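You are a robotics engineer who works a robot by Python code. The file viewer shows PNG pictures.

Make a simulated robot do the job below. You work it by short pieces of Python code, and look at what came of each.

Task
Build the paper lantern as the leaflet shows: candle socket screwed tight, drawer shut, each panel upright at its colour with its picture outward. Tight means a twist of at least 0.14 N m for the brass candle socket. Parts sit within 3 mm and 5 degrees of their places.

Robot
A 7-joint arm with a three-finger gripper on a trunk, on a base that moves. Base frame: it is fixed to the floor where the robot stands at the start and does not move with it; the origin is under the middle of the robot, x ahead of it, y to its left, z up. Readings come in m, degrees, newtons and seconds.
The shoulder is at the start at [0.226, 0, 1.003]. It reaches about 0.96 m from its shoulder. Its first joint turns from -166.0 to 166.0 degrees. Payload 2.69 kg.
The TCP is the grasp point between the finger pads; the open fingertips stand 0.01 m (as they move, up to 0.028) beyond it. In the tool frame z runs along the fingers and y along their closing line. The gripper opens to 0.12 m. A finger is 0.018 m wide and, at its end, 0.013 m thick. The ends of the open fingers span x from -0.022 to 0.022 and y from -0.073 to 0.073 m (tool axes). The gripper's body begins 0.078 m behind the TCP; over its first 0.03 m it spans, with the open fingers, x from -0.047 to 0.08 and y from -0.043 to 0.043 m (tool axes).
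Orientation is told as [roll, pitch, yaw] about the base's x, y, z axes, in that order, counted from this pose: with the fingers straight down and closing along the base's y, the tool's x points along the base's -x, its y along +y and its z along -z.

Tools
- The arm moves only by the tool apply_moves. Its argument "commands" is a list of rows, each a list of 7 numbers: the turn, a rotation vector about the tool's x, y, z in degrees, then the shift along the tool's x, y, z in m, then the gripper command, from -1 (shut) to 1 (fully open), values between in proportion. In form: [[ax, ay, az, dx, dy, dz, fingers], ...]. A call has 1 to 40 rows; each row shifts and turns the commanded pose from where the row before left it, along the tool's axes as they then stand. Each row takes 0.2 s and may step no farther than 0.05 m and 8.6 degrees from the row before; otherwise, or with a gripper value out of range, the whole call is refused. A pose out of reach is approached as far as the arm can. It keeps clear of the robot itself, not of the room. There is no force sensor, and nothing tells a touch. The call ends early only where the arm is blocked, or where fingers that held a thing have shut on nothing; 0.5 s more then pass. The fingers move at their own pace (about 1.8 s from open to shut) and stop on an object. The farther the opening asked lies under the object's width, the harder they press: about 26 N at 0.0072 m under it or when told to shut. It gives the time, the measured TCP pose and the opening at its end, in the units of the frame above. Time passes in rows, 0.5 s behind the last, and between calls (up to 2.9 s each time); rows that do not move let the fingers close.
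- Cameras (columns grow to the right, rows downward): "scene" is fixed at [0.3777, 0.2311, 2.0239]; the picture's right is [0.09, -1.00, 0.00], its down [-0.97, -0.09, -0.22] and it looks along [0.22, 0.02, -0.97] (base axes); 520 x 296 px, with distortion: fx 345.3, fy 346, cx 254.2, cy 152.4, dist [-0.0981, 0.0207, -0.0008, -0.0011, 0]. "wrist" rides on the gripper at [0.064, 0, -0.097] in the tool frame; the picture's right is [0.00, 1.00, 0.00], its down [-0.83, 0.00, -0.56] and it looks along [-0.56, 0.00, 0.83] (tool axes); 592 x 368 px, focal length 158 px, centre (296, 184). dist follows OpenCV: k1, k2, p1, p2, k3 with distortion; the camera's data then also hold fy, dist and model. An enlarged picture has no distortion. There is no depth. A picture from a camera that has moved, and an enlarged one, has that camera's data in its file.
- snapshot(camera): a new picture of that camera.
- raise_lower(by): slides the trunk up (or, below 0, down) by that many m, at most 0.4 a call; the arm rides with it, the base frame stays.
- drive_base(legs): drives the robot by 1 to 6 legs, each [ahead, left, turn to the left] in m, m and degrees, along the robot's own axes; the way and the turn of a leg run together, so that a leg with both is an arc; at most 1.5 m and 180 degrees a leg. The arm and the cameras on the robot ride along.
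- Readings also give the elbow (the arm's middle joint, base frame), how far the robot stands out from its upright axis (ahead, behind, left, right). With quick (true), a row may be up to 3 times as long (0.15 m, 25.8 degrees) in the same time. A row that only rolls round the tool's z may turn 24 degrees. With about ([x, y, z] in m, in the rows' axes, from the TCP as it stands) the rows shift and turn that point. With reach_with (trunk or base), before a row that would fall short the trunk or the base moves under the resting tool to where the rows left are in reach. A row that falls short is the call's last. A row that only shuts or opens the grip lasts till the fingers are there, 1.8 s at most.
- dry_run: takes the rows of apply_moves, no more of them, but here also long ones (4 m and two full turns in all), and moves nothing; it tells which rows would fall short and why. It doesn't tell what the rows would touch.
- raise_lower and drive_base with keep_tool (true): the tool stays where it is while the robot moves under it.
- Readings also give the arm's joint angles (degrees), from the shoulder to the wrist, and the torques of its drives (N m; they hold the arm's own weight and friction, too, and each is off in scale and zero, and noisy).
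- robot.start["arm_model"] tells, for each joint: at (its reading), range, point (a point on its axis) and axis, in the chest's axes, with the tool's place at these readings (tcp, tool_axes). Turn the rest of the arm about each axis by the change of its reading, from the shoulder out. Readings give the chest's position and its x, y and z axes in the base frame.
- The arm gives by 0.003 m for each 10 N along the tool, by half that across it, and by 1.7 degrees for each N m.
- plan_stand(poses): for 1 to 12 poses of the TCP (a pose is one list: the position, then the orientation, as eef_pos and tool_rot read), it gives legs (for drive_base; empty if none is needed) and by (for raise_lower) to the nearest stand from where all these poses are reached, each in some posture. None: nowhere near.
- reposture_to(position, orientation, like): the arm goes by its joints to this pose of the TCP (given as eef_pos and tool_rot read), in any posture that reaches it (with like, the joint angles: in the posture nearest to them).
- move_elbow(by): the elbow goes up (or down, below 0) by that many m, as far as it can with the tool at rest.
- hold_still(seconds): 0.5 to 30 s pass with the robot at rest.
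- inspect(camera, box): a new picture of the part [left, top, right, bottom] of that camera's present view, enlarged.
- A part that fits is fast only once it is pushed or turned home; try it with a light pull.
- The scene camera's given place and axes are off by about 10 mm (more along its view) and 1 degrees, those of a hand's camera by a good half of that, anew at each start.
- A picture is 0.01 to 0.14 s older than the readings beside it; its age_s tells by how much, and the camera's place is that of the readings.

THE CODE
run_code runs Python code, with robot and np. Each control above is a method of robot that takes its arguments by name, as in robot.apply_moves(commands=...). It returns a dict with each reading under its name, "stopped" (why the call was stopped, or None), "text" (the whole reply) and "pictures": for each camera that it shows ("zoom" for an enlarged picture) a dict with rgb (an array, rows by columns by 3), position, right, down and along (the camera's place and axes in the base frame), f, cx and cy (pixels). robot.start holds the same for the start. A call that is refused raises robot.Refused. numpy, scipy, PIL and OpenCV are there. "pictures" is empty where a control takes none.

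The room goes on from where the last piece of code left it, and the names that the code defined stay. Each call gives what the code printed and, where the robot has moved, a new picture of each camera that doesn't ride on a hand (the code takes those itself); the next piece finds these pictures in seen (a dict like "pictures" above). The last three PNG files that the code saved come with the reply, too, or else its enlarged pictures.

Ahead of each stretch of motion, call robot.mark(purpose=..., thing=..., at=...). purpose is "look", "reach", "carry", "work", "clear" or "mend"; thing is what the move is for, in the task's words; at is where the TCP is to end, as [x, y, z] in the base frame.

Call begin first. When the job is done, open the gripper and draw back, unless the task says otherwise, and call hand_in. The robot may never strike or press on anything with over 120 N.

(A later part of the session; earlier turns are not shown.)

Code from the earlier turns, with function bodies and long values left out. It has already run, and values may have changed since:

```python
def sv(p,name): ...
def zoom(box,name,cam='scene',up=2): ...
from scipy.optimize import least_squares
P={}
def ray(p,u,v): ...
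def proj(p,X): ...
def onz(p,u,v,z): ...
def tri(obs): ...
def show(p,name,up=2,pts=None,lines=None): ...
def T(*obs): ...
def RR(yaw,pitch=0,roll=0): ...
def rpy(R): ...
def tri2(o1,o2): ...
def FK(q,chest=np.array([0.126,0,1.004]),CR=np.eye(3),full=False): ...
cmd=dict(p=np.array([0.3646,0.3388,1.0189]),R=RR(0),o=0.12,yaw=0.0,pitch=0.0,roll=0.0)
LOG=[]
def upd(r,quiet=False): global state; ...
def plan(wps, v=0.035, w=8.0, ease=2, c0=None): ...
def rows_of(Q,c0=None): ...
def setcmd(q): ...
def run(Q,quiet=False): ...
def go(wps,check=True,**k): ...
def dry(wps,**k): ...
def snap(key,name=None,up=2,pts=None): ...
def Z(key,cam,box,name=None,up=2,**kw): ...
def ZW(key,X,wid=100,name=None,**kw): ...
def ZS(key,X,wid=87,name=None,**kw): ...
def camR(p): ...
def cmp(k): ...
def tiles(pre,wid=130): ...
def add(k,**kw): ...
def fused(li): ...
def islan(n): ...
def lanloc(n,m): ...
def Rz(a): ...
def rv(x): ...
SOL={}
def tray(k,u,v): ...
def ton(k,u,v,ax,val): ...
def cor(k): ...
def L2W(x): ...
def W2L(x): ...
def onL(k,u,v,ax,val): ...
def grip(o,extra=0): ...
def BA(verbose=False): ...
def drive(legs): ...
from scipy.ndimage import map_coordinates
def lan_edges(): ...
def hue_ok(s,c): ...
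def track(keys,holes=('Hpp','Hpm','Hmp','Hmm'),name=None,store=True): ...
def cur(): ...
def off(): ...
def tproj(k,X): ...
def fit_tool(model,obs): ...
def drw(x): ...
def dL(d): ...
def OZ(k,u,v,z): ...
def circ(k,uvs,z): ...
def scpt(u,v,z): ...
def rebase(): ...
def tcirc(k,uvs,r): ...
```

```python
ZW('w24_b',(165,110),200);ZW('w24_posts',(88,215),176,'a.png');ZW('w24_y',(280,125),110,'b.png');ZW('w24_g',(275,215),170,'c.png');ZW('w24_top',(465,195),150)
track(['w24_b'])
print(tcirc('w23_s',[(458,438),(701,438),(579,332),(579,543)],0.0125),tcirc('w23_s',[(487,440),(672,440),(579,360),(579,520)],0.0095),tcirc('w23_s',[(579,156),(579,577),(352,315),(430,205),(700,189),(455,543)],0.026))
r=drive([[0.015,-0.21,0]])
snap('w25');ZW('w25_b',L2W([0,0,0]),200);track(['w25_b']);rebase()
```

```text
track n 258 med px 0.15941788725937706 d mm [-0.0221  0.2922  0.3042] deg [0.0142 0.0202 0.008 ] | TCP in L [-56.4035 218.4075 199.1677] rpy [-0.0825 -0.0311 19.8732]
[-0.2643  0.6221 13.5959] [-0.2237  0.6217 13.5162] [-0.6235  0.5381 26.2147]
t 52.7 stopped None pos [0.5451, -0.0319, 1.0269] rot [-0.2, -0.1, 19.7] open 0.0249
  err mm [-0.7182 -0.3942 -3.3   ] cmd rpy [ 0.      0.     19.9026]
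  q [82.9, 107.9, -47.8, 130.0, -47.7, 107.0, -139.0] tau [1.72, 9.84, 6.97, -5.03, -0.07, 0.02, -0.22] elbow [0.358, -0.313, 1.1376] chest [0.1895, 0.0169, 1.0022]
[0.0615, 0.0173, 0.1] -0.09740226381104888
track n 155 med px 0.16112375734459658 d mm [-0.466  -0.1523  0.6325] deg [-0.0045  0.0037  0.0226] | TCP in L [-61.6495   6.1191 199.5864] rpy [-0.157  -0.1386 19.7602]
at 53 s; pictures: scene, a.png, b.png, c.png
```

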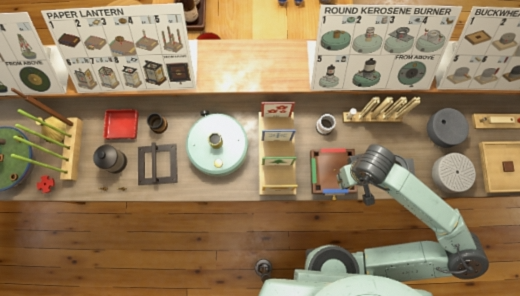

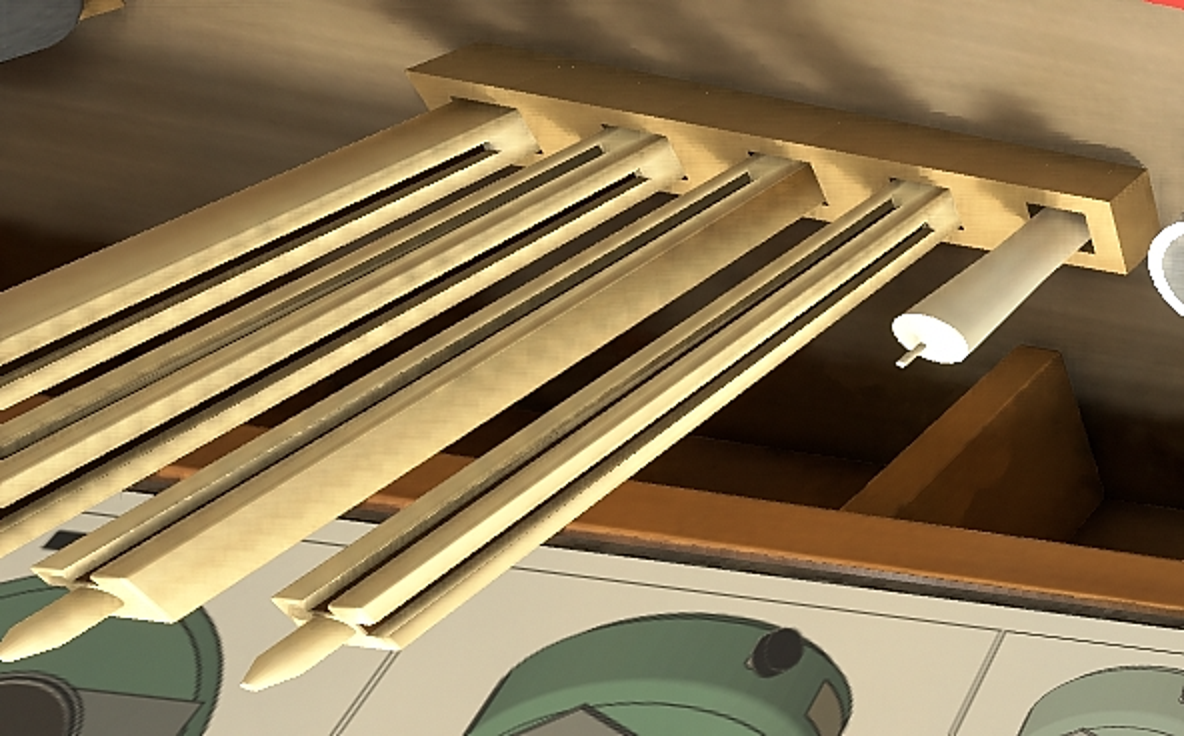

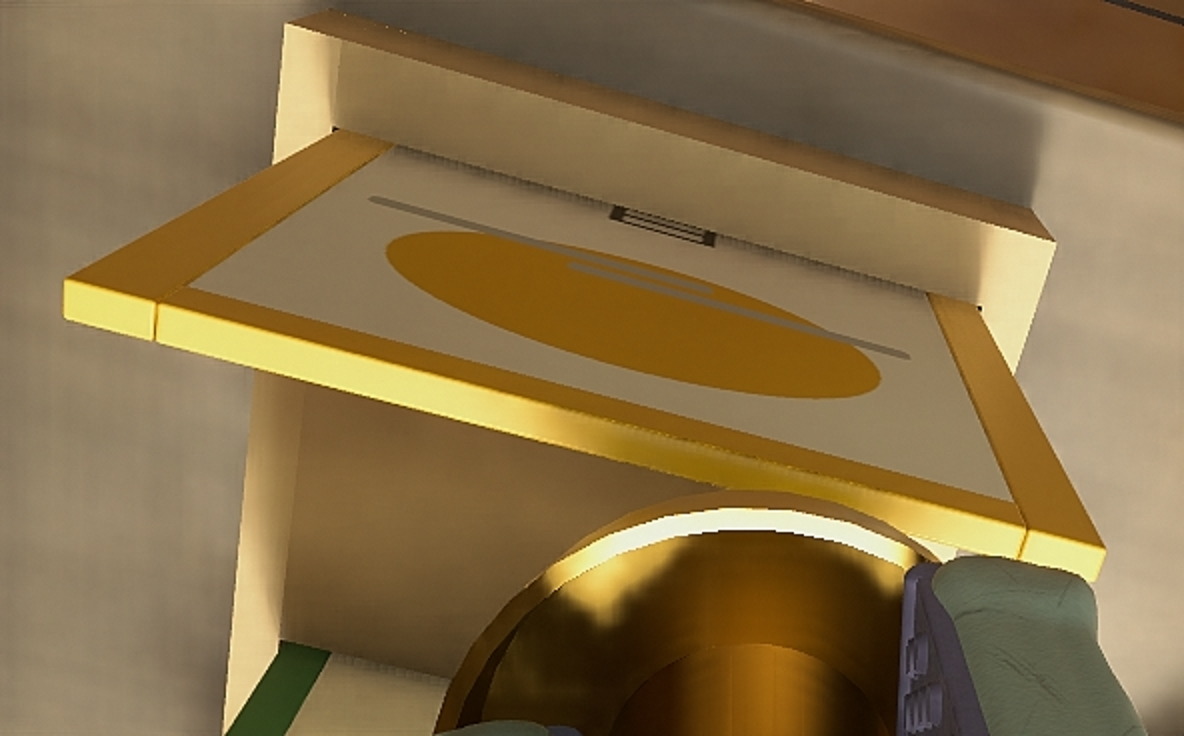

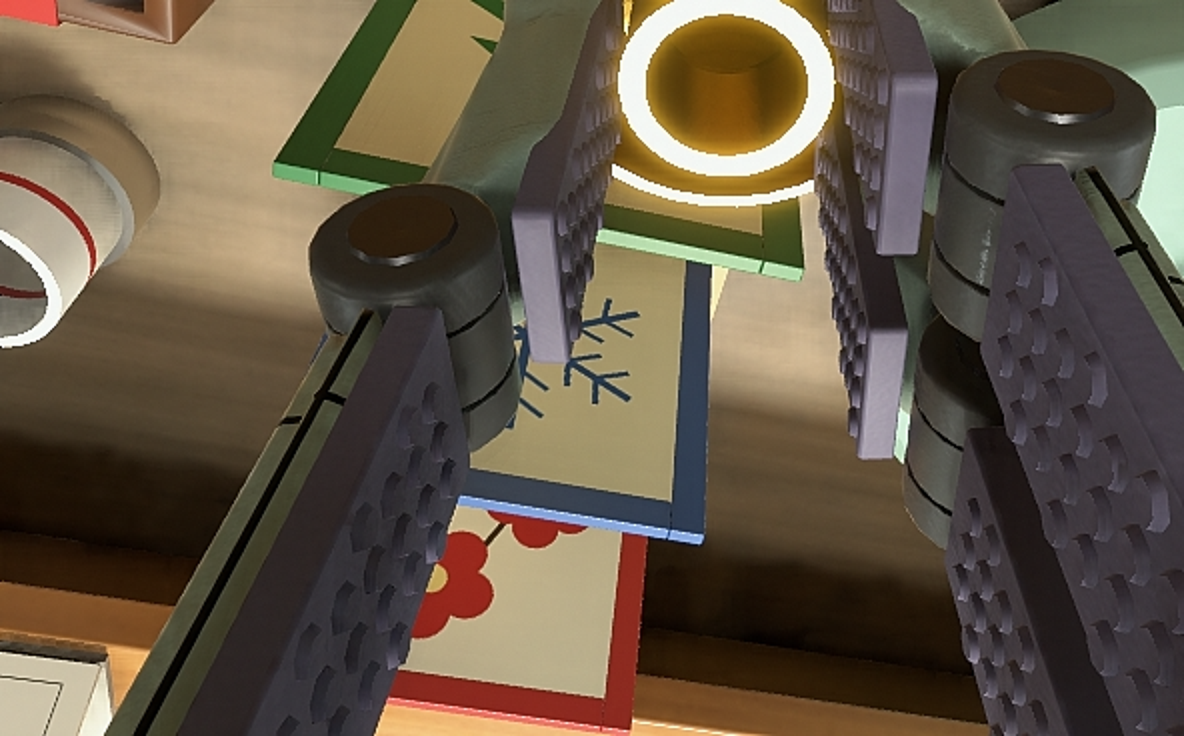

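```python
show(P['w25'],'b.png');ZW('w25_posts',[0.83,-0.2,0.96],130,'c.png')
SK=np.array([-0.0002,0.0006,0])
r=go([dict(p=L2W([-0.004,0,0.10]),yaw=34,pitch=0,roll=0),dict(p=L2W([0,0,0.061])-RR(35)@SK,yaw=35)],v=0.03)
snap('w26');ZW('w26_b',(296,165),400);p,R=track(['w26_b'],name='a.png');print('socket bottom',W2L(p+R@(SK+[0,0,0.0473]))*1e3)
```

```text
t 54.8 stopped None pos [0.6042, -0.0336, 0.8886] rot [-0.2, -0.1, 35.1] open 0.0249
  err mm [-2.9941 -1.2475 -1.3425] cmd rpy [ 0.  0. 35.]
  q [78.2, 99.3, -71.0, 134.9, -70.1, 96.5, -155.6] tau [1.74, 11.64, 8.93, -2.4, 0.01, 0.06, -0.13] elbow [0.3929, -0.3215, 1.0717] chest [0.1899, 0.0164, 1.0005]
track n 195 med px 0.12176826034262635 d mm [0.7212 0.1995 0.2658] deg [ 0.0152 -0.0123 -0.0522] | TCP in L [-1.3464 -0.6085 59.3819] rpy [-0.1523 -0.1841 35.0508]
socket bottom [-1.273  -0.0225 12.0814]
at 55 s; pictures: scene, b.png, c.png, a.png
```

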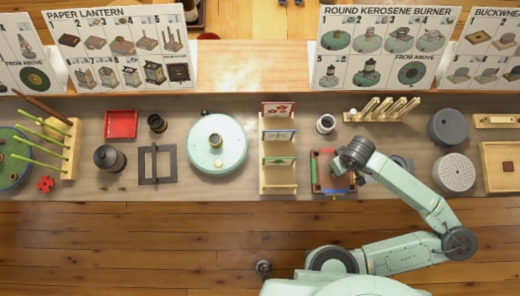

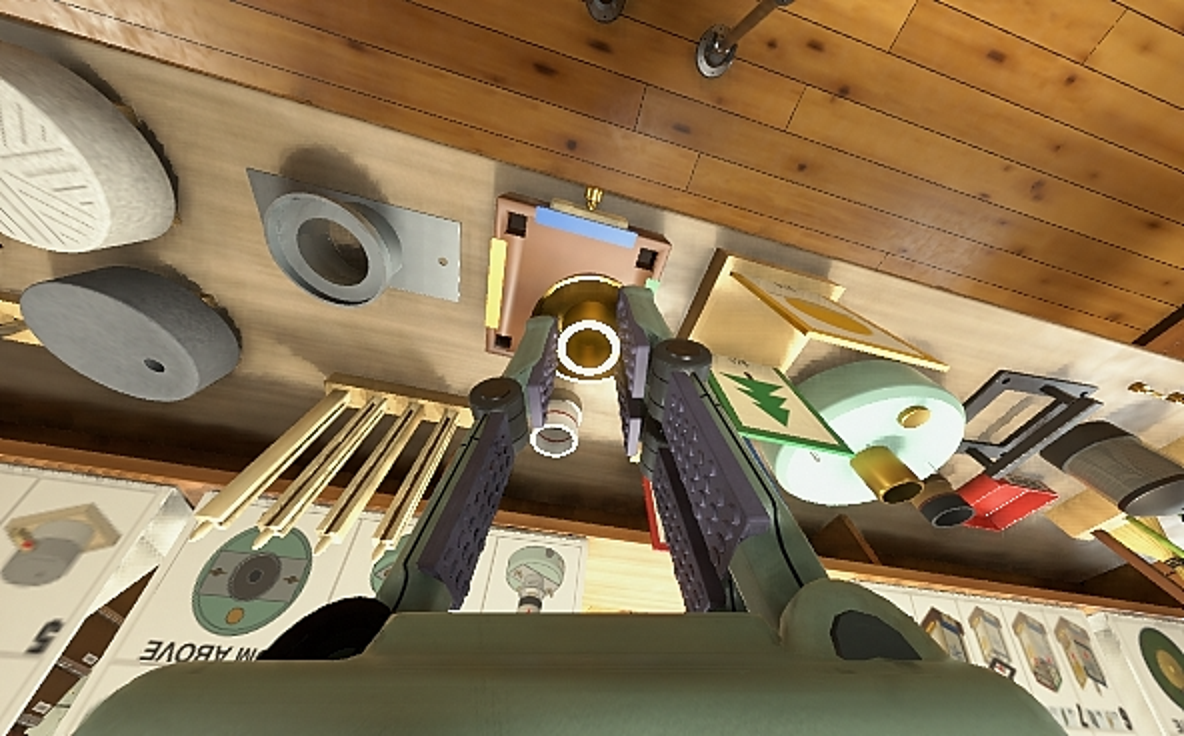

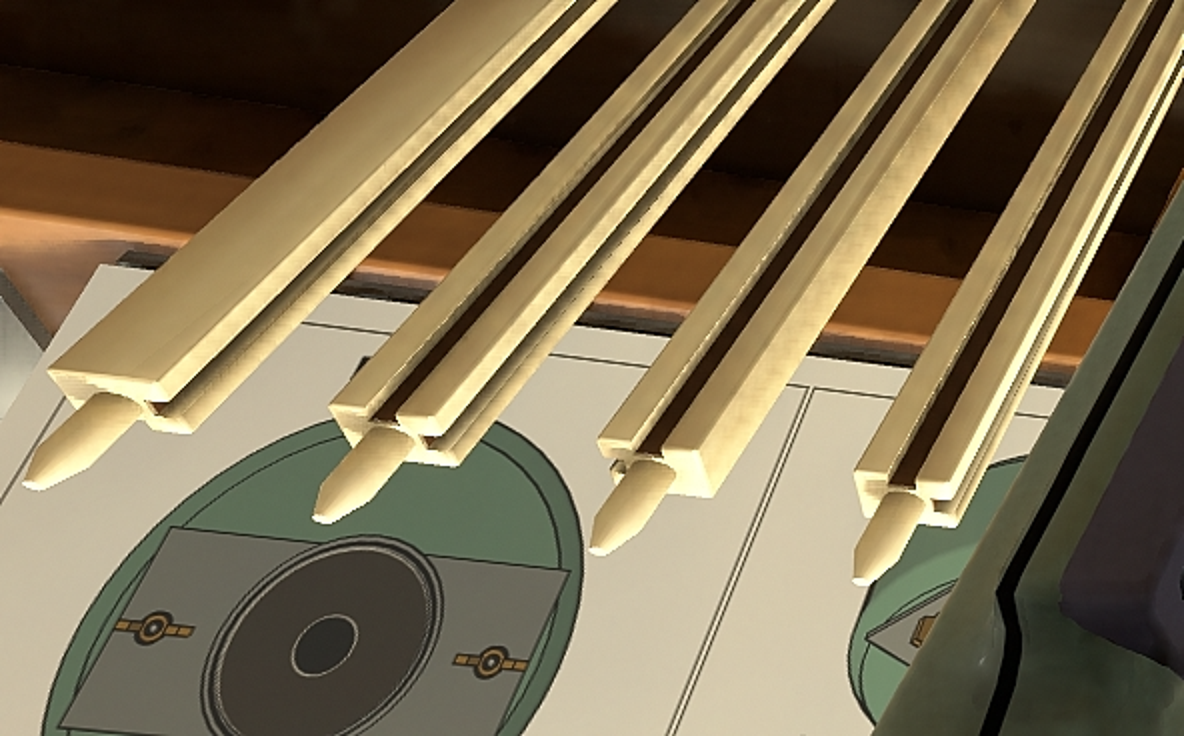

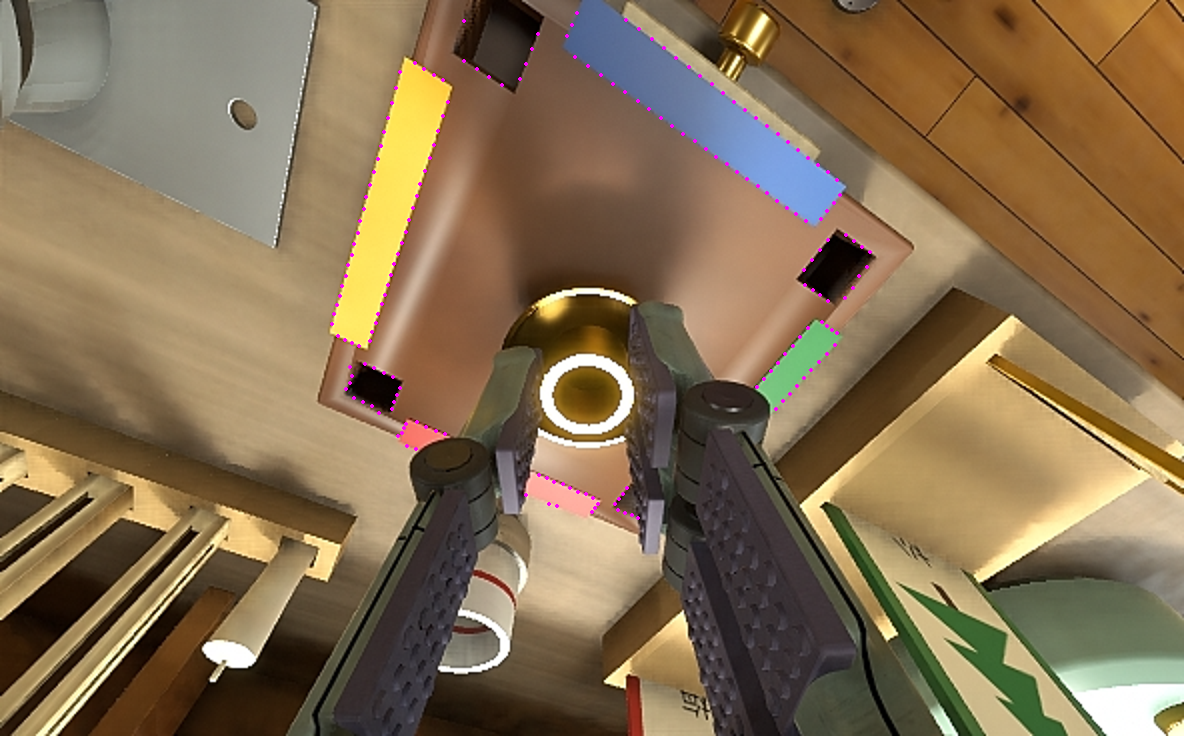

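```python
print(robot.snapshot(camera='wrist').keys())
def Jac(L):
    p,R,pts,ax=FK(L['joint angles'],np.array(L['chest position']),np.array(L['chest axes']).T,full=True)
    return np.c_[np.cross(ax,p-pts),ax],p,R,pts,ax
def greg(L):
    J,p,R,pts,ax=Jac(L);g=np.array([0,0,9.81]);cols=[]
    for X,n in ((pts[3],3),(pts[4],4),(pts[5],5),(p,7),(p+R[:,0]*0.1,7),(p+R[:,1]*0.1,7),(pts[2],2)):
        c=np.cross(ax,X-pts)@g;c[n:]=0;cols.append(c)
    return np.array(cols).T
def fitg(idx):
    global GP
    A=np.vstack([np.c_[greg(LOG[i]),np.eye(7)]/TS[:,None] for i in idx]);b=np.concatenate([np.array(LOG[i]['joint torques'])/TS for i in idx])
    GP=np.linalg.lstsq(A,b,rcond=None)[0];print('res',((A@GP-b).reshape(-1,7)*TS).std(0),GP)
TS=np.array([0.3,0.35,0.3,0.25,0.07,0.08,0.03])
FREE=[i for i,L in enumerate(LOG) if abs(L['joint torques'][5])<0.4];fitg(FREE)
def force(i=-1,pr=True):
    L=LOG[i];t=np.array(L['joint torques'])-np.c_[greg(L),np.eye(7)]@GP;J=Jac(L)[0]
    A=np.vstack([J/TS[:,None],np.c_[np.zeros((2,3)),np.eye(2)/0.5,np.zeros(2)]]);w=np.linalg.lstsq(A,np.r_[t/TS,0,0],rcond=None)[0]
    RL=Rz(SOL['m'][3]).T;w=np.r_[RL@w[:3],RL@w[3:]]
    if pr: print('  push on world (L frame) F',np.round(w[:3],1),'M',np.round(w[3:],2))
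    return w
for i in (8,16,17,-1): force(i)
r=go([dict(p=cmd['p']+dL([1.3,0,-1.5]),pitch=0.15,roll=0.15),dict(p=cmd['p']+dL([1.3,0,-5.5]))],v=0.002,ease=0);force()
def sock(k):
    snap(k);ZW(k+'_b',(296,165),400);p,R=track([k+'_b']);print('socket bottom',W2L(p+R@(SK+[0,0,0.0473]))*1e3)
sock('w27');ZW('w27_s',(296,165),150,'c.png')
```

```text
dict_keys(['stopped', 'text', 'taken', 'pictures'])
res [0.3001 0.2731 0.2    0.2466 0.0526 0.0681 0.0321] [ 0.0489  0.4923  1.4053  0.8279  0.0343  0.0443  5.1215  1.5548  1.9274  1.2567  0.4517 -0.1529  0.012  -0.1687]
  push on world (L frame) F [19.7 -2.3 -3.2] M [ 0.09 -0.84  0.07]
  push on world (L frame) F [ 6.9 -0.4  0.4] M [ 0.04 -0.36  0.06]
  push on world (L frame) F [ 6.4 -0.2 -1.6] M [ 0.09 -0.04  0.06]
  push on world (L frame) F [-0.9 -0.   1.5] M [ 0.05 -0.09 -0.04]
t 55.9 stopped None pos [0.6072, -0.0332, 0.8849] rot [0.1, 0.3, 34.9] open 0.0249
  err mm [-1.2878 -0.9746  0.4575] cmd rpy [ 0.15  0.15 35.  ]
  q [77.6, 99.2, -71.9, 134.2, -70.4, 96.5, -155.7] tau [1.06, 11.73, 7.96, -2.82, -0.57, -0.32, -0.22] elbow [0.3975, -0.3209, 1.068] chest [0.1896, 0.0164, 1.0007]
  push on world (L frame) F [ 3.6  0.6 -2.5] M [-0.15  0.25  0.05]
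track n 191 med px 0.1340910191184374 d mm [ 0.1408 -0.1813  0.4524] deg [ 0.0104 -0.0045  0.0192] | TCP in L [ 0.8695 -0.7113 56.3175] rpy [ 0.1627  0.3075 34.9963]
socket bottom [ 0.4622 -0.0978  9.019 ]
at 56 s; pictures: scene, c.png
```

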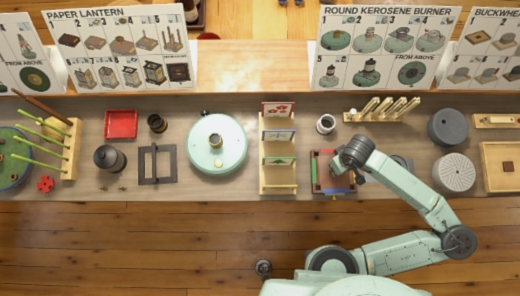

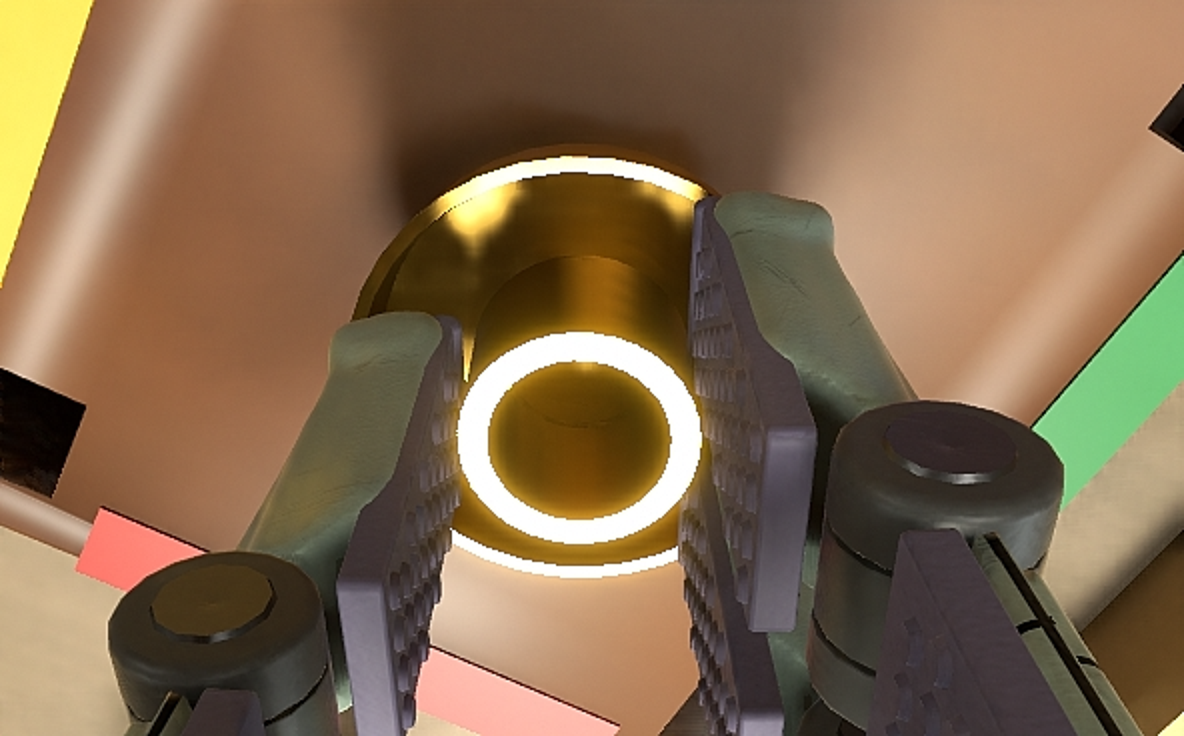

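```python
robot.mark(purpose='work',thing='brass candle socket',at=list(L2W([0,0,0.047])))
def turn(deg,d=(0,0,0),step=20,sk=None):
    sk=SK if sk is None else sk
    n=int(np.ceil(abs(deg)/step));a=cmd['p']+cmd['R']@sk;Q=[]
    for i in range(1,n+1):
        y=cmd['yaw']+deg*i/n;Q.append(np.r_[a+dL(d)*i/n-RR(y,cmd['pitch'],cmd['roll'])@sk,y,cmd['pitch'],cmd['roll'],cmd['o']])
    r=run(np.array(Q));force();return r
try: r=turn(-60,(-1.1,0,-0.5),step=15)
except robot.Refused as e: print(e);r=turn(-60,(-1.1,0,-0.5),step=8.5)
sock('w28');ZW('w28_s',(296,165),150,'c.png')
```

```text
t 57.2 stopped None pos [0.6061, -0.0323, 0.8838] rot [-0.1, 0.1, -25.2] open 0.0249
  err mm [-0.678  -0.114  -0.1425] cmd rpy [  0.15   0.15 -25.  ]
  q [80.5, 107.6, -75.3, 134.6, -67.1, 87.8, -98.8] tau [1.6, 10.38, 8.83, -3.35, -0.12, 0.06, -0.22] elbow [0.3782, -0.3133, 1.1205] chest [0.1898, 0.0164, 1.0036]
  push on world (L frame) F [ 0.4 -0.8  1.1] M [0.13 0.13 0.05]
track n 187 med px 0.13073911797992363 d mm [-0.1623  0.0827 -0.3841] deg [ 0.0074 -0.0015  0.0787] | TCP in L [ 0.108  -0.3398 55.0526] rpy [ -0.0715   0.1621 -25.076 ]
socket bottom [0.441  0.0916 7.7515]
at 57 s; pictures: scene, c.png
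```

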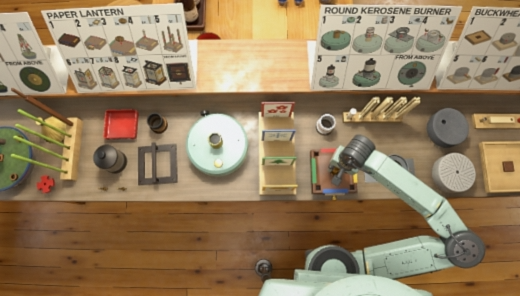

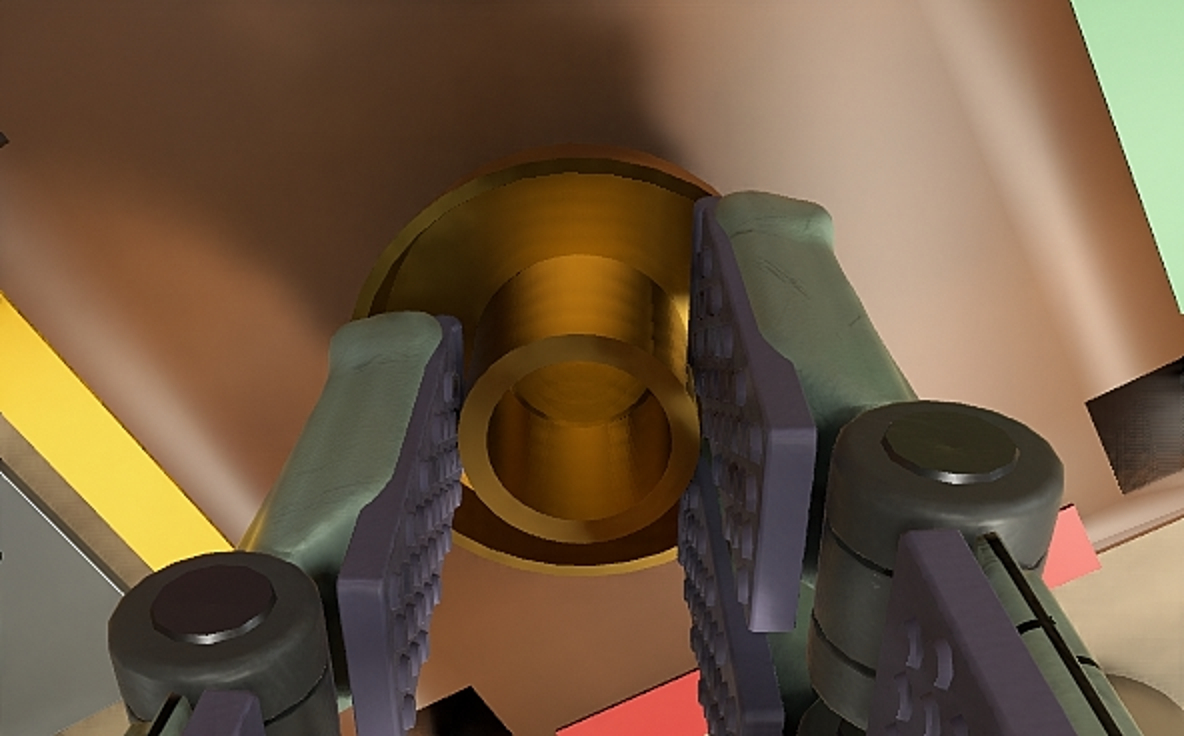

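```python
r=turn(-120,(-0.2,0,-2.5),step=20);sock('w29');ZW('w29_s',(296,165),150,'c.png')
```

```text
t 58.7 stopped None pos [0.6045, -0.0322, 0.8801] rot [0.1, 0.1, -144.8] open 0.0249
  err mm [-2.3334 -1.0599 -1.3425] cmd rpy [   0.15    0.15 -145.  ]
  q [80.9, 109.0, -76.0, 135.1, -66.9, 85.9, 20.6] tau [1.53, 11.47, 9.64, -3.63, -0.06, -0.08, -0.15] elbow [0.3795, -0.3108, 1.1307] chest [0.1894, 0.0156, 1.0005]
  push on world (L frame) F [-0.   0.4  4.4] M [ 0.04  0.06 -0.02]
track n 195 med px 0.13797503619640664 d mm [ 1.0357  0.7661 -0.0417] deg [ 0.0035 -0.0236  0.0661] | TCP in L [ 0.2044  0.8488 51.3441] rpy [   0.0285    0.0962 -144.7097]
socket bottom [0.4084 0.2473 4.0441]
at 59 s; pictures: scene, c.png
```

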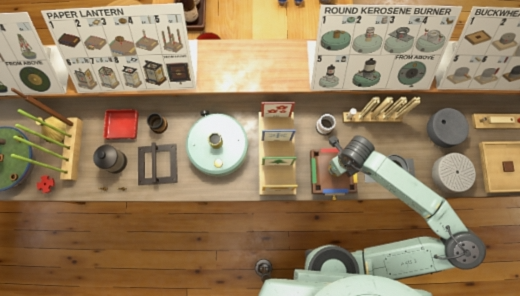

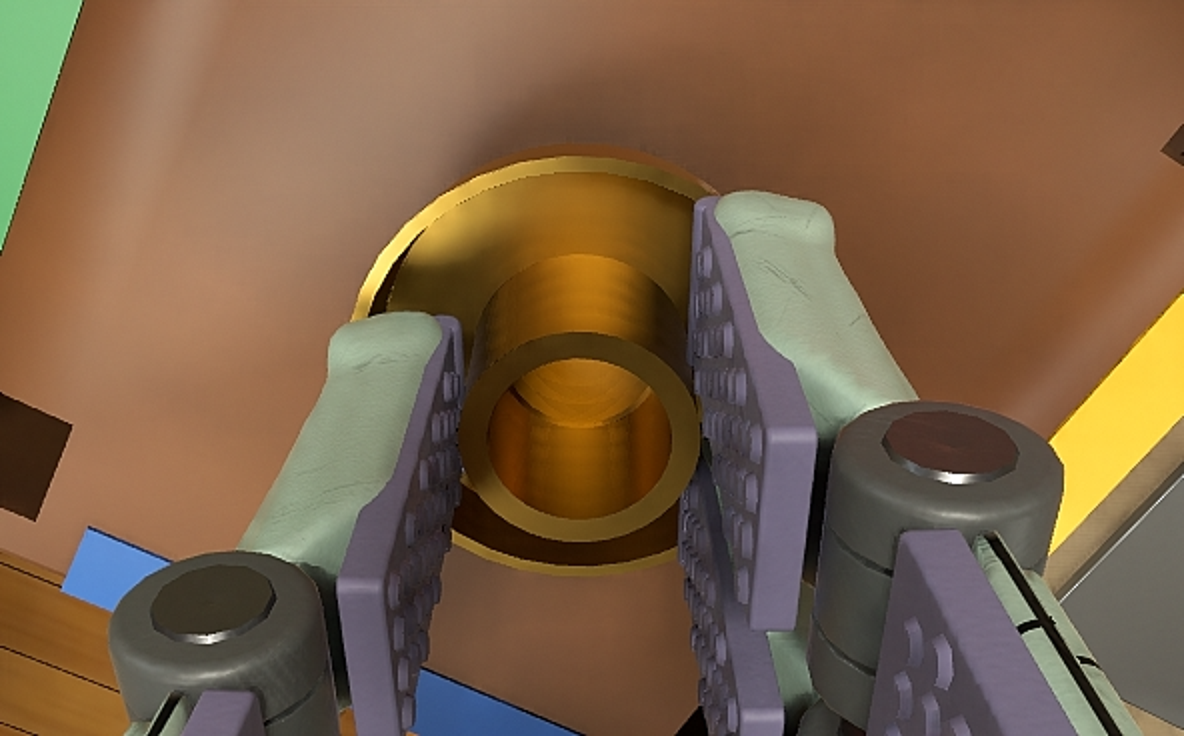

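```python
r=turn(-70,(0,0,-2.8),step=18);sock('w30');ZW('w30_s',(296,165),150,'c.png')
```

```text
t 59.9 stopped None pos [0.6078, -0.0314, 0.8793] rot [0.2, 0.3, 145.0] open 0.0249
  err mm [ 0.2783 -0.0305  0.6575] cmd rpy [  0.15   0.15 145.  ]
  q [80.8, 109.4, -76.5, 135.0, -67.1, 85.5, 90.8] tau [1.67, 10.41, 7.0, -2.04, -0.08, -0.1, -0.09] elbow [0.3765, -0.3112, 1.1276] chest [0.1881, 0.017, 1.0031]
  push on world (L frame) F [-0.9  0.4 -5.3] M [ 0.07 -0.22 -0.08]
track n 205 med px 0.12117741909611748 d mm [ 0.3599  0.1211 -0.13  ] deg [ 0.0318 -0.0013  0.0833] | TCP in L [ 0.7945  0.1454 51.1909] rpy [  0.045    0.1808 145.0238]
socket bottom [ 0.3415 -0.3054  3.891 ]
at 60 s; pictures: scene, c.png
```

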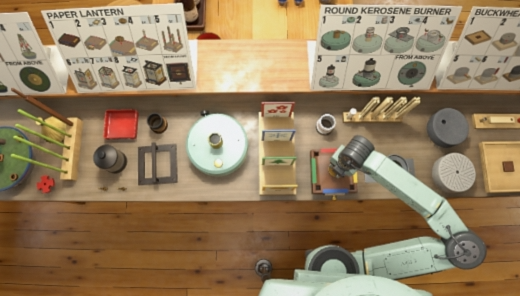

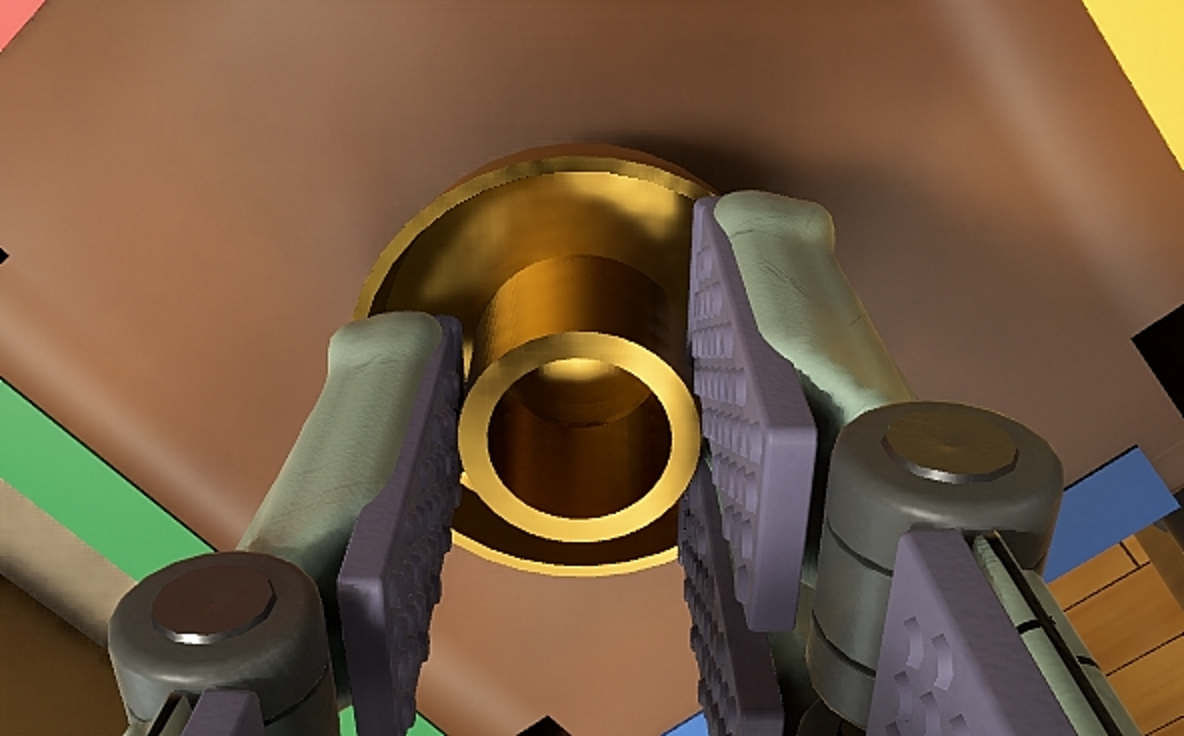

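```python
r=turn(-72,(0,0,-0.3),step=18);sock('w31');ZW('w31_s',(296,165),150,'c.png');print(r['text'])
```

```text
t 61.1 stopped None pos [0.6073, -0.0328, 0.88] rot [0.1, 0.3, 72.9] open 0.0249
  err mm [-0.2291 -0.687   1.6575] cmd rpy [ 0.15  0.15 73.  ]
  q [80.9, 109.7, -76.8, 135.0, -66.9, 85.3, 162.5] tau [1.32, 10.0, 7.21, -2.94, -0.25, 0.09, -0.12] elbow [0.3763, -0.3103, 1.1322] chest [0.1883, 0.0169, 1.0036]
  push on world (L frame) F [ 1.7 -0.  -4.1] M [-0.07  0.3  -0.05]
track n 182 med px 0.15429053845421425 d mm [ 0.8571  0.1815 -0.3052] deg [ 0.0065 -0.0172  0.0483] | TCP in L [ 0.4794 -0.6751 50.8823] rpy [ 0.0752  0.2046 72.9782]
socket bottom [-0.1197 -0.3916  3.5827]
t: 61.1
eef_pos: [0.6073, -0.0328, 0.88]
tool_rot: [0.1, 0.3, 72.9]
opening: 0.0249
joint angles: [80.9, 109.7, -76.8, 135.0, -66.9, 85.3, 162.5]
joint torques: [1.32, 10.0, 7.21, -2.94, -0.25, 0.09, -0.12]
elbow: [0.3763, -0.3103, 1.1322]
joints allow a turn about the tool's z of: [10.0, -340.0]
trunk travel left (down, up): [-0.579, 0.034]
robot x, y, heading: [0.0616, 0.017, 0.1]
stands out: [0.595, 0.306, 0.306, 0.401]
chest position: [0.1883, 0.0169, 1.0036]
chest axes: [[1.0, 0.0016, 0.0002], [-0.0016, 1.0, 0.0], [-0.0002, 0.0, 1.0]]
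at 61 s; pictures: scene, c.png
```

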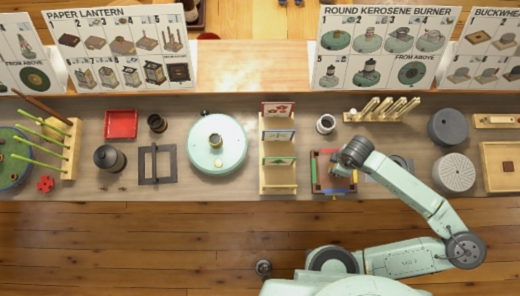

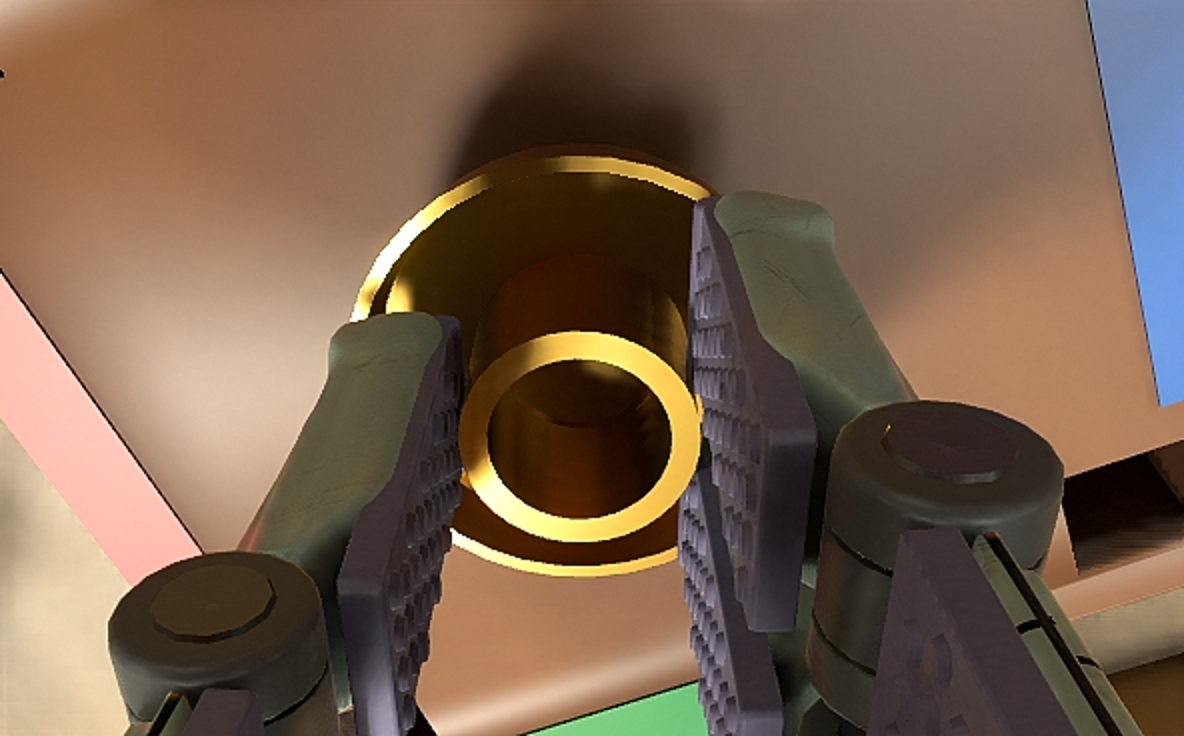

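```python
def pose(d=(0,0,0),**k):
    c=dict(cmd);c.update(k);return np.r_[cmd['p']+dL(d),c['yaw'],c['pitch'],c['roll'],c['o']]
r=run(np.array([pose((0,0,1.8)),pose((0,0,1.8),o=0.036)]))
r=turn(322,(0,0,0.7),step=23.5);sock('w32');ZW('w32_s',(296,165),150,'c.png')
```

```text
t 61.8 stopped None pos [0.6077, -0.0325, 0.8804] rot [0.1, 0.2, 72.8] open 0.0361
  err mm [ 0.1709 -0.387   0.2575] cmd rpy [ 0.15  0.15 73.  ]
  q [80.8, 109.7, -76.9, 134.8, -66.9, 85.3, 162.6] tau [1.83, 10.07, 7.95, -2.76, -0.16, -0.04, -0.22] elbow [0.3763, -0.3103, 1.1322] chest [0.1883, 0.0169, 1.0034]
t 65.2 stopped None pos [0.6061, -0.0322, 0.8802] rot [0.3, 0.0, 35.3] open 0.0361
  err mm [-1.0941  0.1525 -0.6425] cmd rpy [ 0.15  0.15 35.  ]
  q [76.4, 94.1, -70.7, 134.8, -73.0, 100.5, -154.5] tau [1.95, 11.58, 8.79, -2.08, 0.02, 0.11, -0.18] elbow [0.4043, -0.3219, 1.0423] chest [0.1884, 0.0169, 1.0027]
  push on world (L frame) F [-0.5 -1.1  0.8] M [0.25 0.03 0.01]
track n 186 med px 0.1301185780434678 d mm [ 1.0467 -0.3116  0.1446] deg [ 0.0083 -0.0267 -0.0584] | TCP in L [ 0.7966 -0.6061 51.9939] rpy [ 0.3    -0.0732 35.2299]
socket bottom [0.6041 0.2595 4.6979]
at 65 s; pictures: scene, c.png
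```

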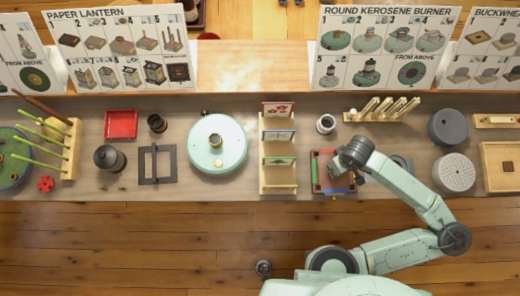

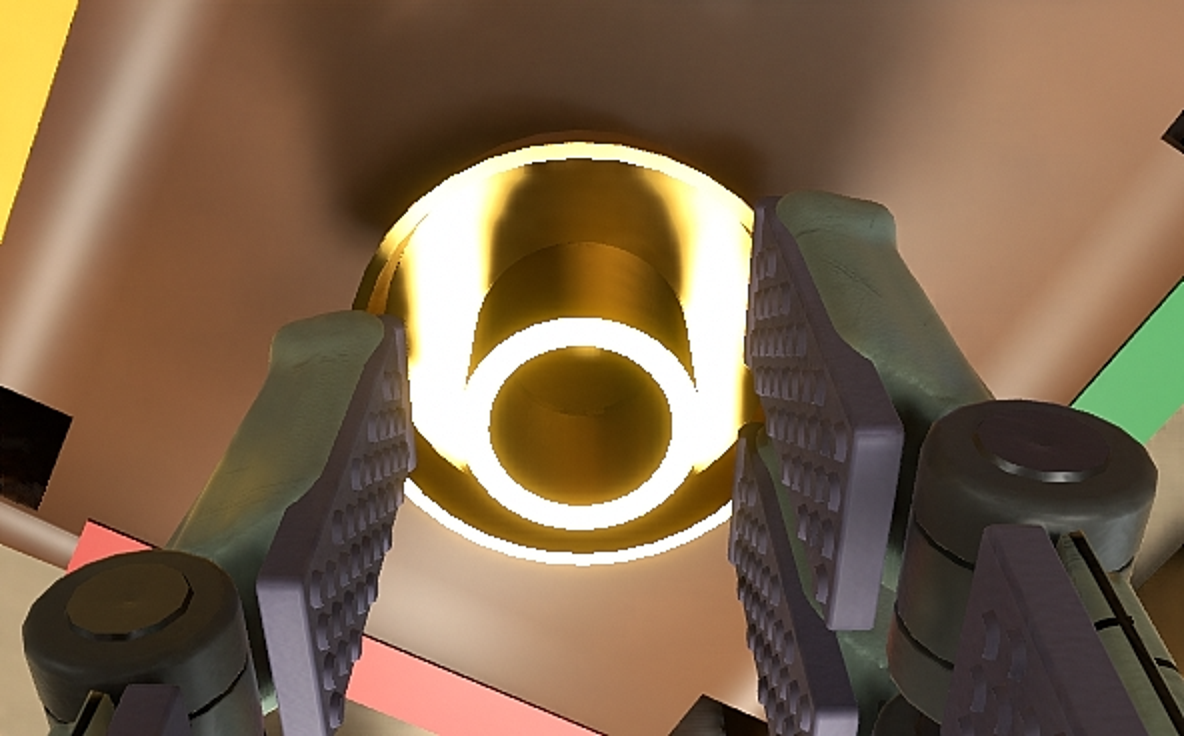

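```python
r=run(np.array([pose((-0.4,-0.2,-0.7),o=0.014)]))
for i in range(3):
    r=turn(-107,(0,0,-0.55),step=22);sock(f'w33{i}')
    if force(pr=False)[5]<-0.14: break
ZW('w33_s',(296,165),150,'c.png')
```

```text
t 65.9 stopped None pos [0.6059, -0.0319, 0.8801] rot [0.3, -0.1, 35.3] open 0.025
  err mm [-0.9155  0.6907 -0.0425] cmd rpy [ 0.15  0.15 35.  ]
  q [76.5, 94.1, -70.6, 134.9, -73.0, 100.4, -154.4] tau [2.12, 11.53, 8.31, -1.26, 0.13, 0.6, -0.17] elbow [0.4043, -0.3219, 1.0423] chest [0.1886, 0.017, 1.0027]
t 67.3 stopped None pos [0.6059, -0.0327, 0.8788] rot [0.2, 0.2, -72.1] open 0.0243
  err mm [-0.1028 -0.7203 -0.7925] cmd rpy [  0.15   0.15 -72.  ]
  q [81.2, 108.7, -76.2, 135.2, -67.2, 85.8, -52.2] tau [1.68, 10.8, 7.75, -2.78, -0.1, 0.09, -0.11] elbow [0.3758, -0.3111, 1.1268] chest [0.1882, 0.0169, 1.0033]
  push on world (L frame) F [-0.1 -0.2 -1.8] M [-0.04  0.1  -0.06]
track n 198 med px 0.15561394052319122 d mm [0.8002 0.5445 0.059 ] deg [ 0.0139 -0.0164  0.0183] | TCP in L [-0.3056 -0.5134 51.2501] rpy [  0.2638   0.1595 -72.1415]
socket bottom [ 0.508  -0.4068  3.953 ]
t 68.7 stopped None pos [0.6055, -0.0308, 0.8805] rot [0.2, 0.0, -179.2] open 0.0243
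  err mm [-1.3247  0.5811  1.4575] cmd rpy [   0.15    0.15 -179.  ]
  q [80.3, 107.4, -75.6, 135.2, -67.8, 87.6, 55.9] tau [1.35, 10.48, 7.83, -3.68, -0.82, -0.17, -0.17] elbow [0.382, -0.3163, 1.1176] chest [0.1884, 0.0152, 1.0013]
  push on world (L frame) F [ 3.8 -0.7 -3.2] M [-0.04  0.27  0.  ]
track n 211 med px 0.14500601083619788 d mm [1.1205 0.5051 0.1731] deg [ 0.0222 -0.0644  0.0675] | TCP in L [-0.3175  0.5312 51.1456] rpy [   0.1821    0.0508 -179.1476]
socket bottom [-0.5373 -0.2034  3.8476]
t 70.2 stopped None pos [0.6064, -0.0306, 0.8805] rot [0.0, 0.1, 74.0] open 0.0243
  err mm [-0.7569  1.7421  2.0075] cmd rpy [ 0.15  0.15 74.  ]
  q [80.9, 109.6, -76.7, 135.0, -66.8, 85.3, 161.5] tau [3.08, 10.65, 7.53, -3.61, -0.41, 0.72, -0.08] elbow [0.3775, -0.3091, 1.1309] chest [0.1886, 0.0171, 1.0022]
  push on world (L frame) F [-0.6 -4.4 -0.9] M [ 0.34  0.04 -0.09]
track n 182 med px 0.1549298915379223 d mm [ 1.1666 -0.9851  0.0701] deg [-0.0001 -0.0198  0.0369] | TCP in L [ 0.5797  0.0897 50.6664] rpy [ 0.0506  0.0584 74.012 ]
socket bottom [0.0389 0.467  3.3668]
at 70 s; pictures: scene, c.png
```

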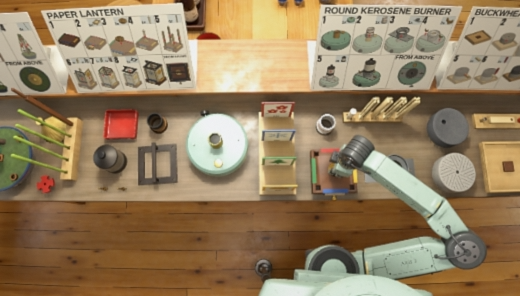

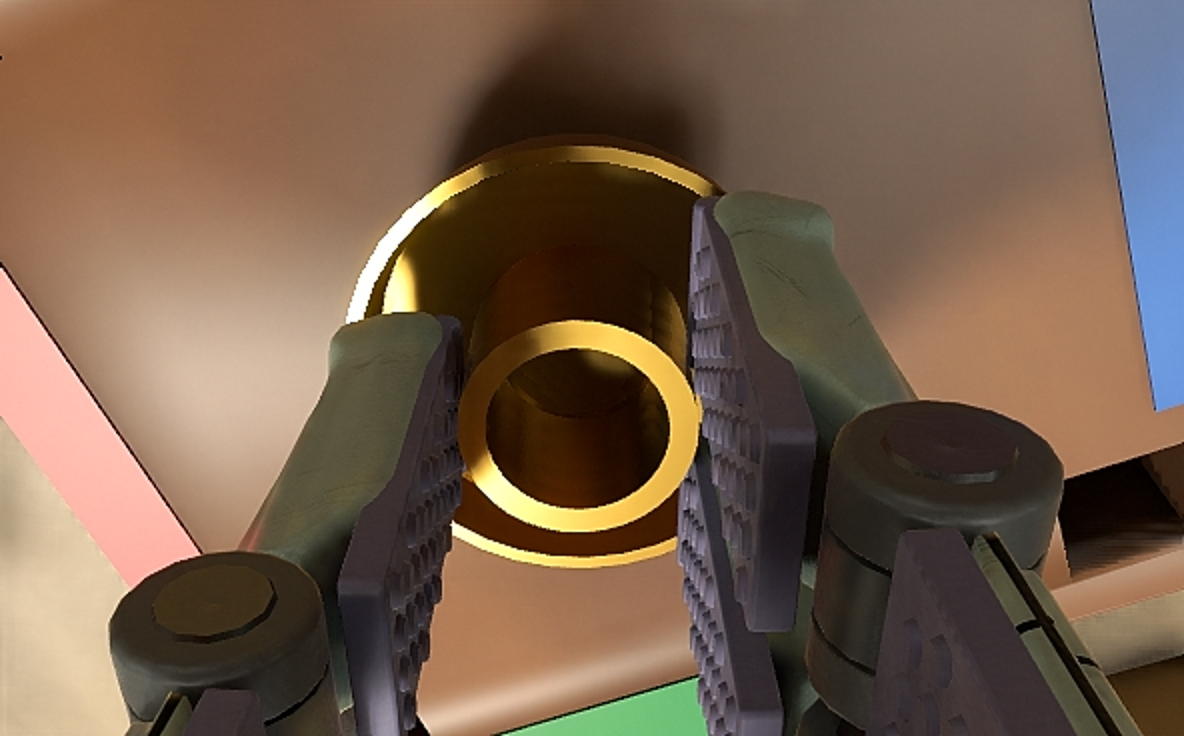

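```python
def ring(k,x0=(0,0.0005,0.0145),radii=((0.0095,0),(0.0125,0),(0.026,0.012))):
    im=P[k]['rgb'].astype(float);x=np.array(x0,float)
    for rng in (8,3):
        M=[]
        for r_,dz in radii:
            for a in np.radians(np.arange(0,360,6)):
                if r_>0.02 and abs(np.sin(a))>0.4: continue
                if r_>0.012 and abs(np.sin(a))>0.93: continue
                d=np.array([np.cos(a),np.sin(a),0]);X=x+d*r_+[0,0,dz];u=tproj(k,X)/2;n=tproj(k,X+d*1e-3)/2-u;n/=np.linalg.norm(n)
                ss=np.arange(-rng-1,rng+1.01,0.25);uv=u+ss[:,None]*n-0.5
                pf=np.stack([map_coordinates(im[...,c],[uv[:,1],uv[:,0]],order=1) for c in range(3)],1);g=np.linalg.norm(pf[6:]-pf[:-6],axis=1);j=g.argmax()
                if g[j]>20: M.append((r_,dz,*(2*(u+ss[j+3]*n))))
        s=least_squares(lambda x:[(np.linalg.norm(ton(k,u,v,2,x[2]+dz)[:2]-x[:2])-r_)/1e-4 for r_,dz,u,v in M],x,x_scale=1e-3,loss='soft_l1');x=s.x
    p,R=cur() if P[k]['li']==len(LOG)-1 else SOL['tc'].get(P[k]['li'],fused(P[k]['li']))
    print(k,'tube top in tool',x*1e3,'in L',W2L(p+R@x)*1e3);return x
for k in ('w22_s','w29_s','w30_s','w31_s','w33_s'): ring(k)
SK=np.array([0.0001,0.0005,0])
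def stroke(tag,up=1.3,dz=-0.3):
    run(np.array([pose((0,0,up)),pose((0,0,up),o=0.036)]))
    turn(35-cmd['yaw'],(0,0,0),step=23.5)
    run(np.array([pose((0,0,-0.6),o=0.014)]))
    for i in range(3):
        turn(-107,(0,0,dz),step=22);sock(f'{tag}{i}');ZW(f'{tag}{i}_s',(296,165),150,'c.png');ring(f'{tag}{i}_s')
        if force(pr=False)[5]<-0.16: break
stroke('w34')
```

```text
w22_s tube top in tool [-0.2627 -0.1091 16.2492] in L [-18.2703 878.9218 -11.2404]
w29_s tube top in tool [-0.279   0.6197 13.7419] in L [ 0.2923  0.1777 37.6021]
w30_s tube top in tool [-0.3041  0.6212 13.7735] in L [ 0.1854 -0.165  37.4171]
w31_s tube top in tool [-0.2583  0.6215 13.7051] in L [-0.0303 -0.2358 37.1772]
w33_s tube top in tool [ 0.5627  0.4203 14.433 ] in L [-0.0355 -0.2878 36.2343]
t 71.1 stopped None pos [0.606, -0.0333, 0.8797] rot [0.0, 0.0, 74.0] open 0.0356
  err mm [-1.1569 -0.9579 -0.0925] cmd rpy [ 0.15  0.15 74.  ]
  q [81.1, 109.6, -76.5, 134.9, -66.7, 85.4, 161.2] tau [1.09, 10.82, 8.36, -3.2, -0.07, 0.07, -0.23] elbow [0.3749, -0.3088, 1.1327] chest [0.1887, 0.0168, 1.0022]
t 74.5 stopped None pos [0.606, -0.0328, 0.88] rot [0.4, 0.1, 34.9] open 0.0356
  err mm [-1.0174 -0.1474  0.2075] cmd rpy [ 0.15  0.15 35.  ]
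  q [76.5, 94.4, -70.7, 134.7, -72.8, 100.3, -154.4] tau [1.86, 11.61, 8.89, -2.15, 0.02, 0.08, -0.19] elbow [0.4044, -0.3256, 1.0382] chest [0.1889, 0.016, 1.002]
  push on world (L frame) F [-0.3 -0.9  1.2] M [0.23 0.05 0.02]
t 75.2 stopped None pos [0.6061, -0.032, 0.8805] rot [0.4, 0.1, 34.9] open 0.0249
  err mm [-0.9174  0.6526  1.3075] cmd rpy [ 0.15  0.15 35.  ]
  q [76.6, 94.3, -70.8, 134.8, -72.9, 100.3, -154.4] tau [1.85, 11.9, 8.39, -2.09, -0.38, 0.21, -0.14] elbow [0.4044, -0.3256, 1.0382] chest [0.1888, 0.016, 1.002]
t 76.8 stopped None pos [0.6075, -0.0323, 0.8803] rot [0.2, 0.3, -72.4] open 0.0249
  err mm [1.296  0.25   1.4075] cmd rpy [  0.15   0.15 -72.  ]
  q [81.3, 108.6, -76.1, 135.1, -67.1, 85.9, -52.1] tau [2.69, 11.4, 7.01, -3.55, -0.61, 0.54, -0.12] elbow [0.3764, -0.3115, 1.1246] chest [0.1887, 0.0162, 1.0019]
  push on world (L frame) F [ 1.  -3.5 -2.9] M [ 0.06  0.26 -0.05]
track n 196 med px 0.1787491387016057 d mm [-0.2564  0.3117 -0.2108] deg [ 0.0077 -0.0118  0.1648] | TCP in L [-0.3864 -0.3103 50.7939] rpy [  0.2534   0.3186 -72.2689]
socket bottom [0.2308 0.1936 3.4979]
w340_s tube top in tool [ 0.335   0.4745 14.8255] in L [ 0.054   0.2113 35.9728]
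t 78.3 stopped None pos [0.6064, -0.0315, 0.8791] rot [0.1, 0.4, -179.5] open 0.0249
  err mm [-0.14    0.3022  0.5075] cmd rpy [   0.15    0.15 -179.  ]
  q [80.4, 107.0, -75.7, 135.4, -68.3, 87.5, 56.1] tau [1.5, 10.87, 7.34, -2.8, -0.18, 0.08, -0.15] elbow [0.3811, -0.3112, 1.1155] chest [0.1899, 0.0167, 1.0029]
  push on world (L frame) F [ 1.2 -0.2 -3.1] M [ 0.    0.34 -0.02]
track n 210 med px 0.13937837930160263 d mm [ 0.1499 -0.1147  0.0339] deg [ 0.0133 -0.0484  0.1578] | TCP in L [-0.1569  0.4903 50.6032] rpy [   0.0871    0.3424 -179.2262]
socket bottom [ 0.1762 -0.1118  3.3054]
w341_s tube top in tool [ 0.4283  0.4665 14.6858] in L [ 0.3161 -0.0403 35.9209]
t 79.7 stopped None pos [0.6061, -0.0327, 0.8795] rot [0.1, 0.0, 73.9] open 0.0249
  err mm [-1.0569 -0.3579  1.2075] cmd rpy [ 0.15  0.15 74.  ]
  q [81.9, 113.2, -77.9, 134.9, -65.1, 81.9, 159.8] tau [3.14, 10.97, 7.0, -3.26, -0.58, 0.57, -0.11] elbow [0.3701, -0.3022, 1.1539] chest [0.1889, 0.0161, 1.0024]
  push on world (L frame) F [-1.4 -3.9 -2.7] M [ 0.2  -0.33 -0.06]
track n 185 med px 0.1958563527198147 d mm [ 1.1278  0.4894 -0.293 ] deg [-0.0035 -0.0136  0.1064] | TCP in L [ 0.6274 -0.1975 50.1733] rpy [ 0.1036 -0.0405 74.0913]
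socket bottom [ 0.0583 -0.0446  2.8742]
w342_s tube top in tool [ 0.2148  0.4629 14.9878] in L [ 0.0967 -0.2076 35.1862]
at 80 s; pictures: scene, c.png
```

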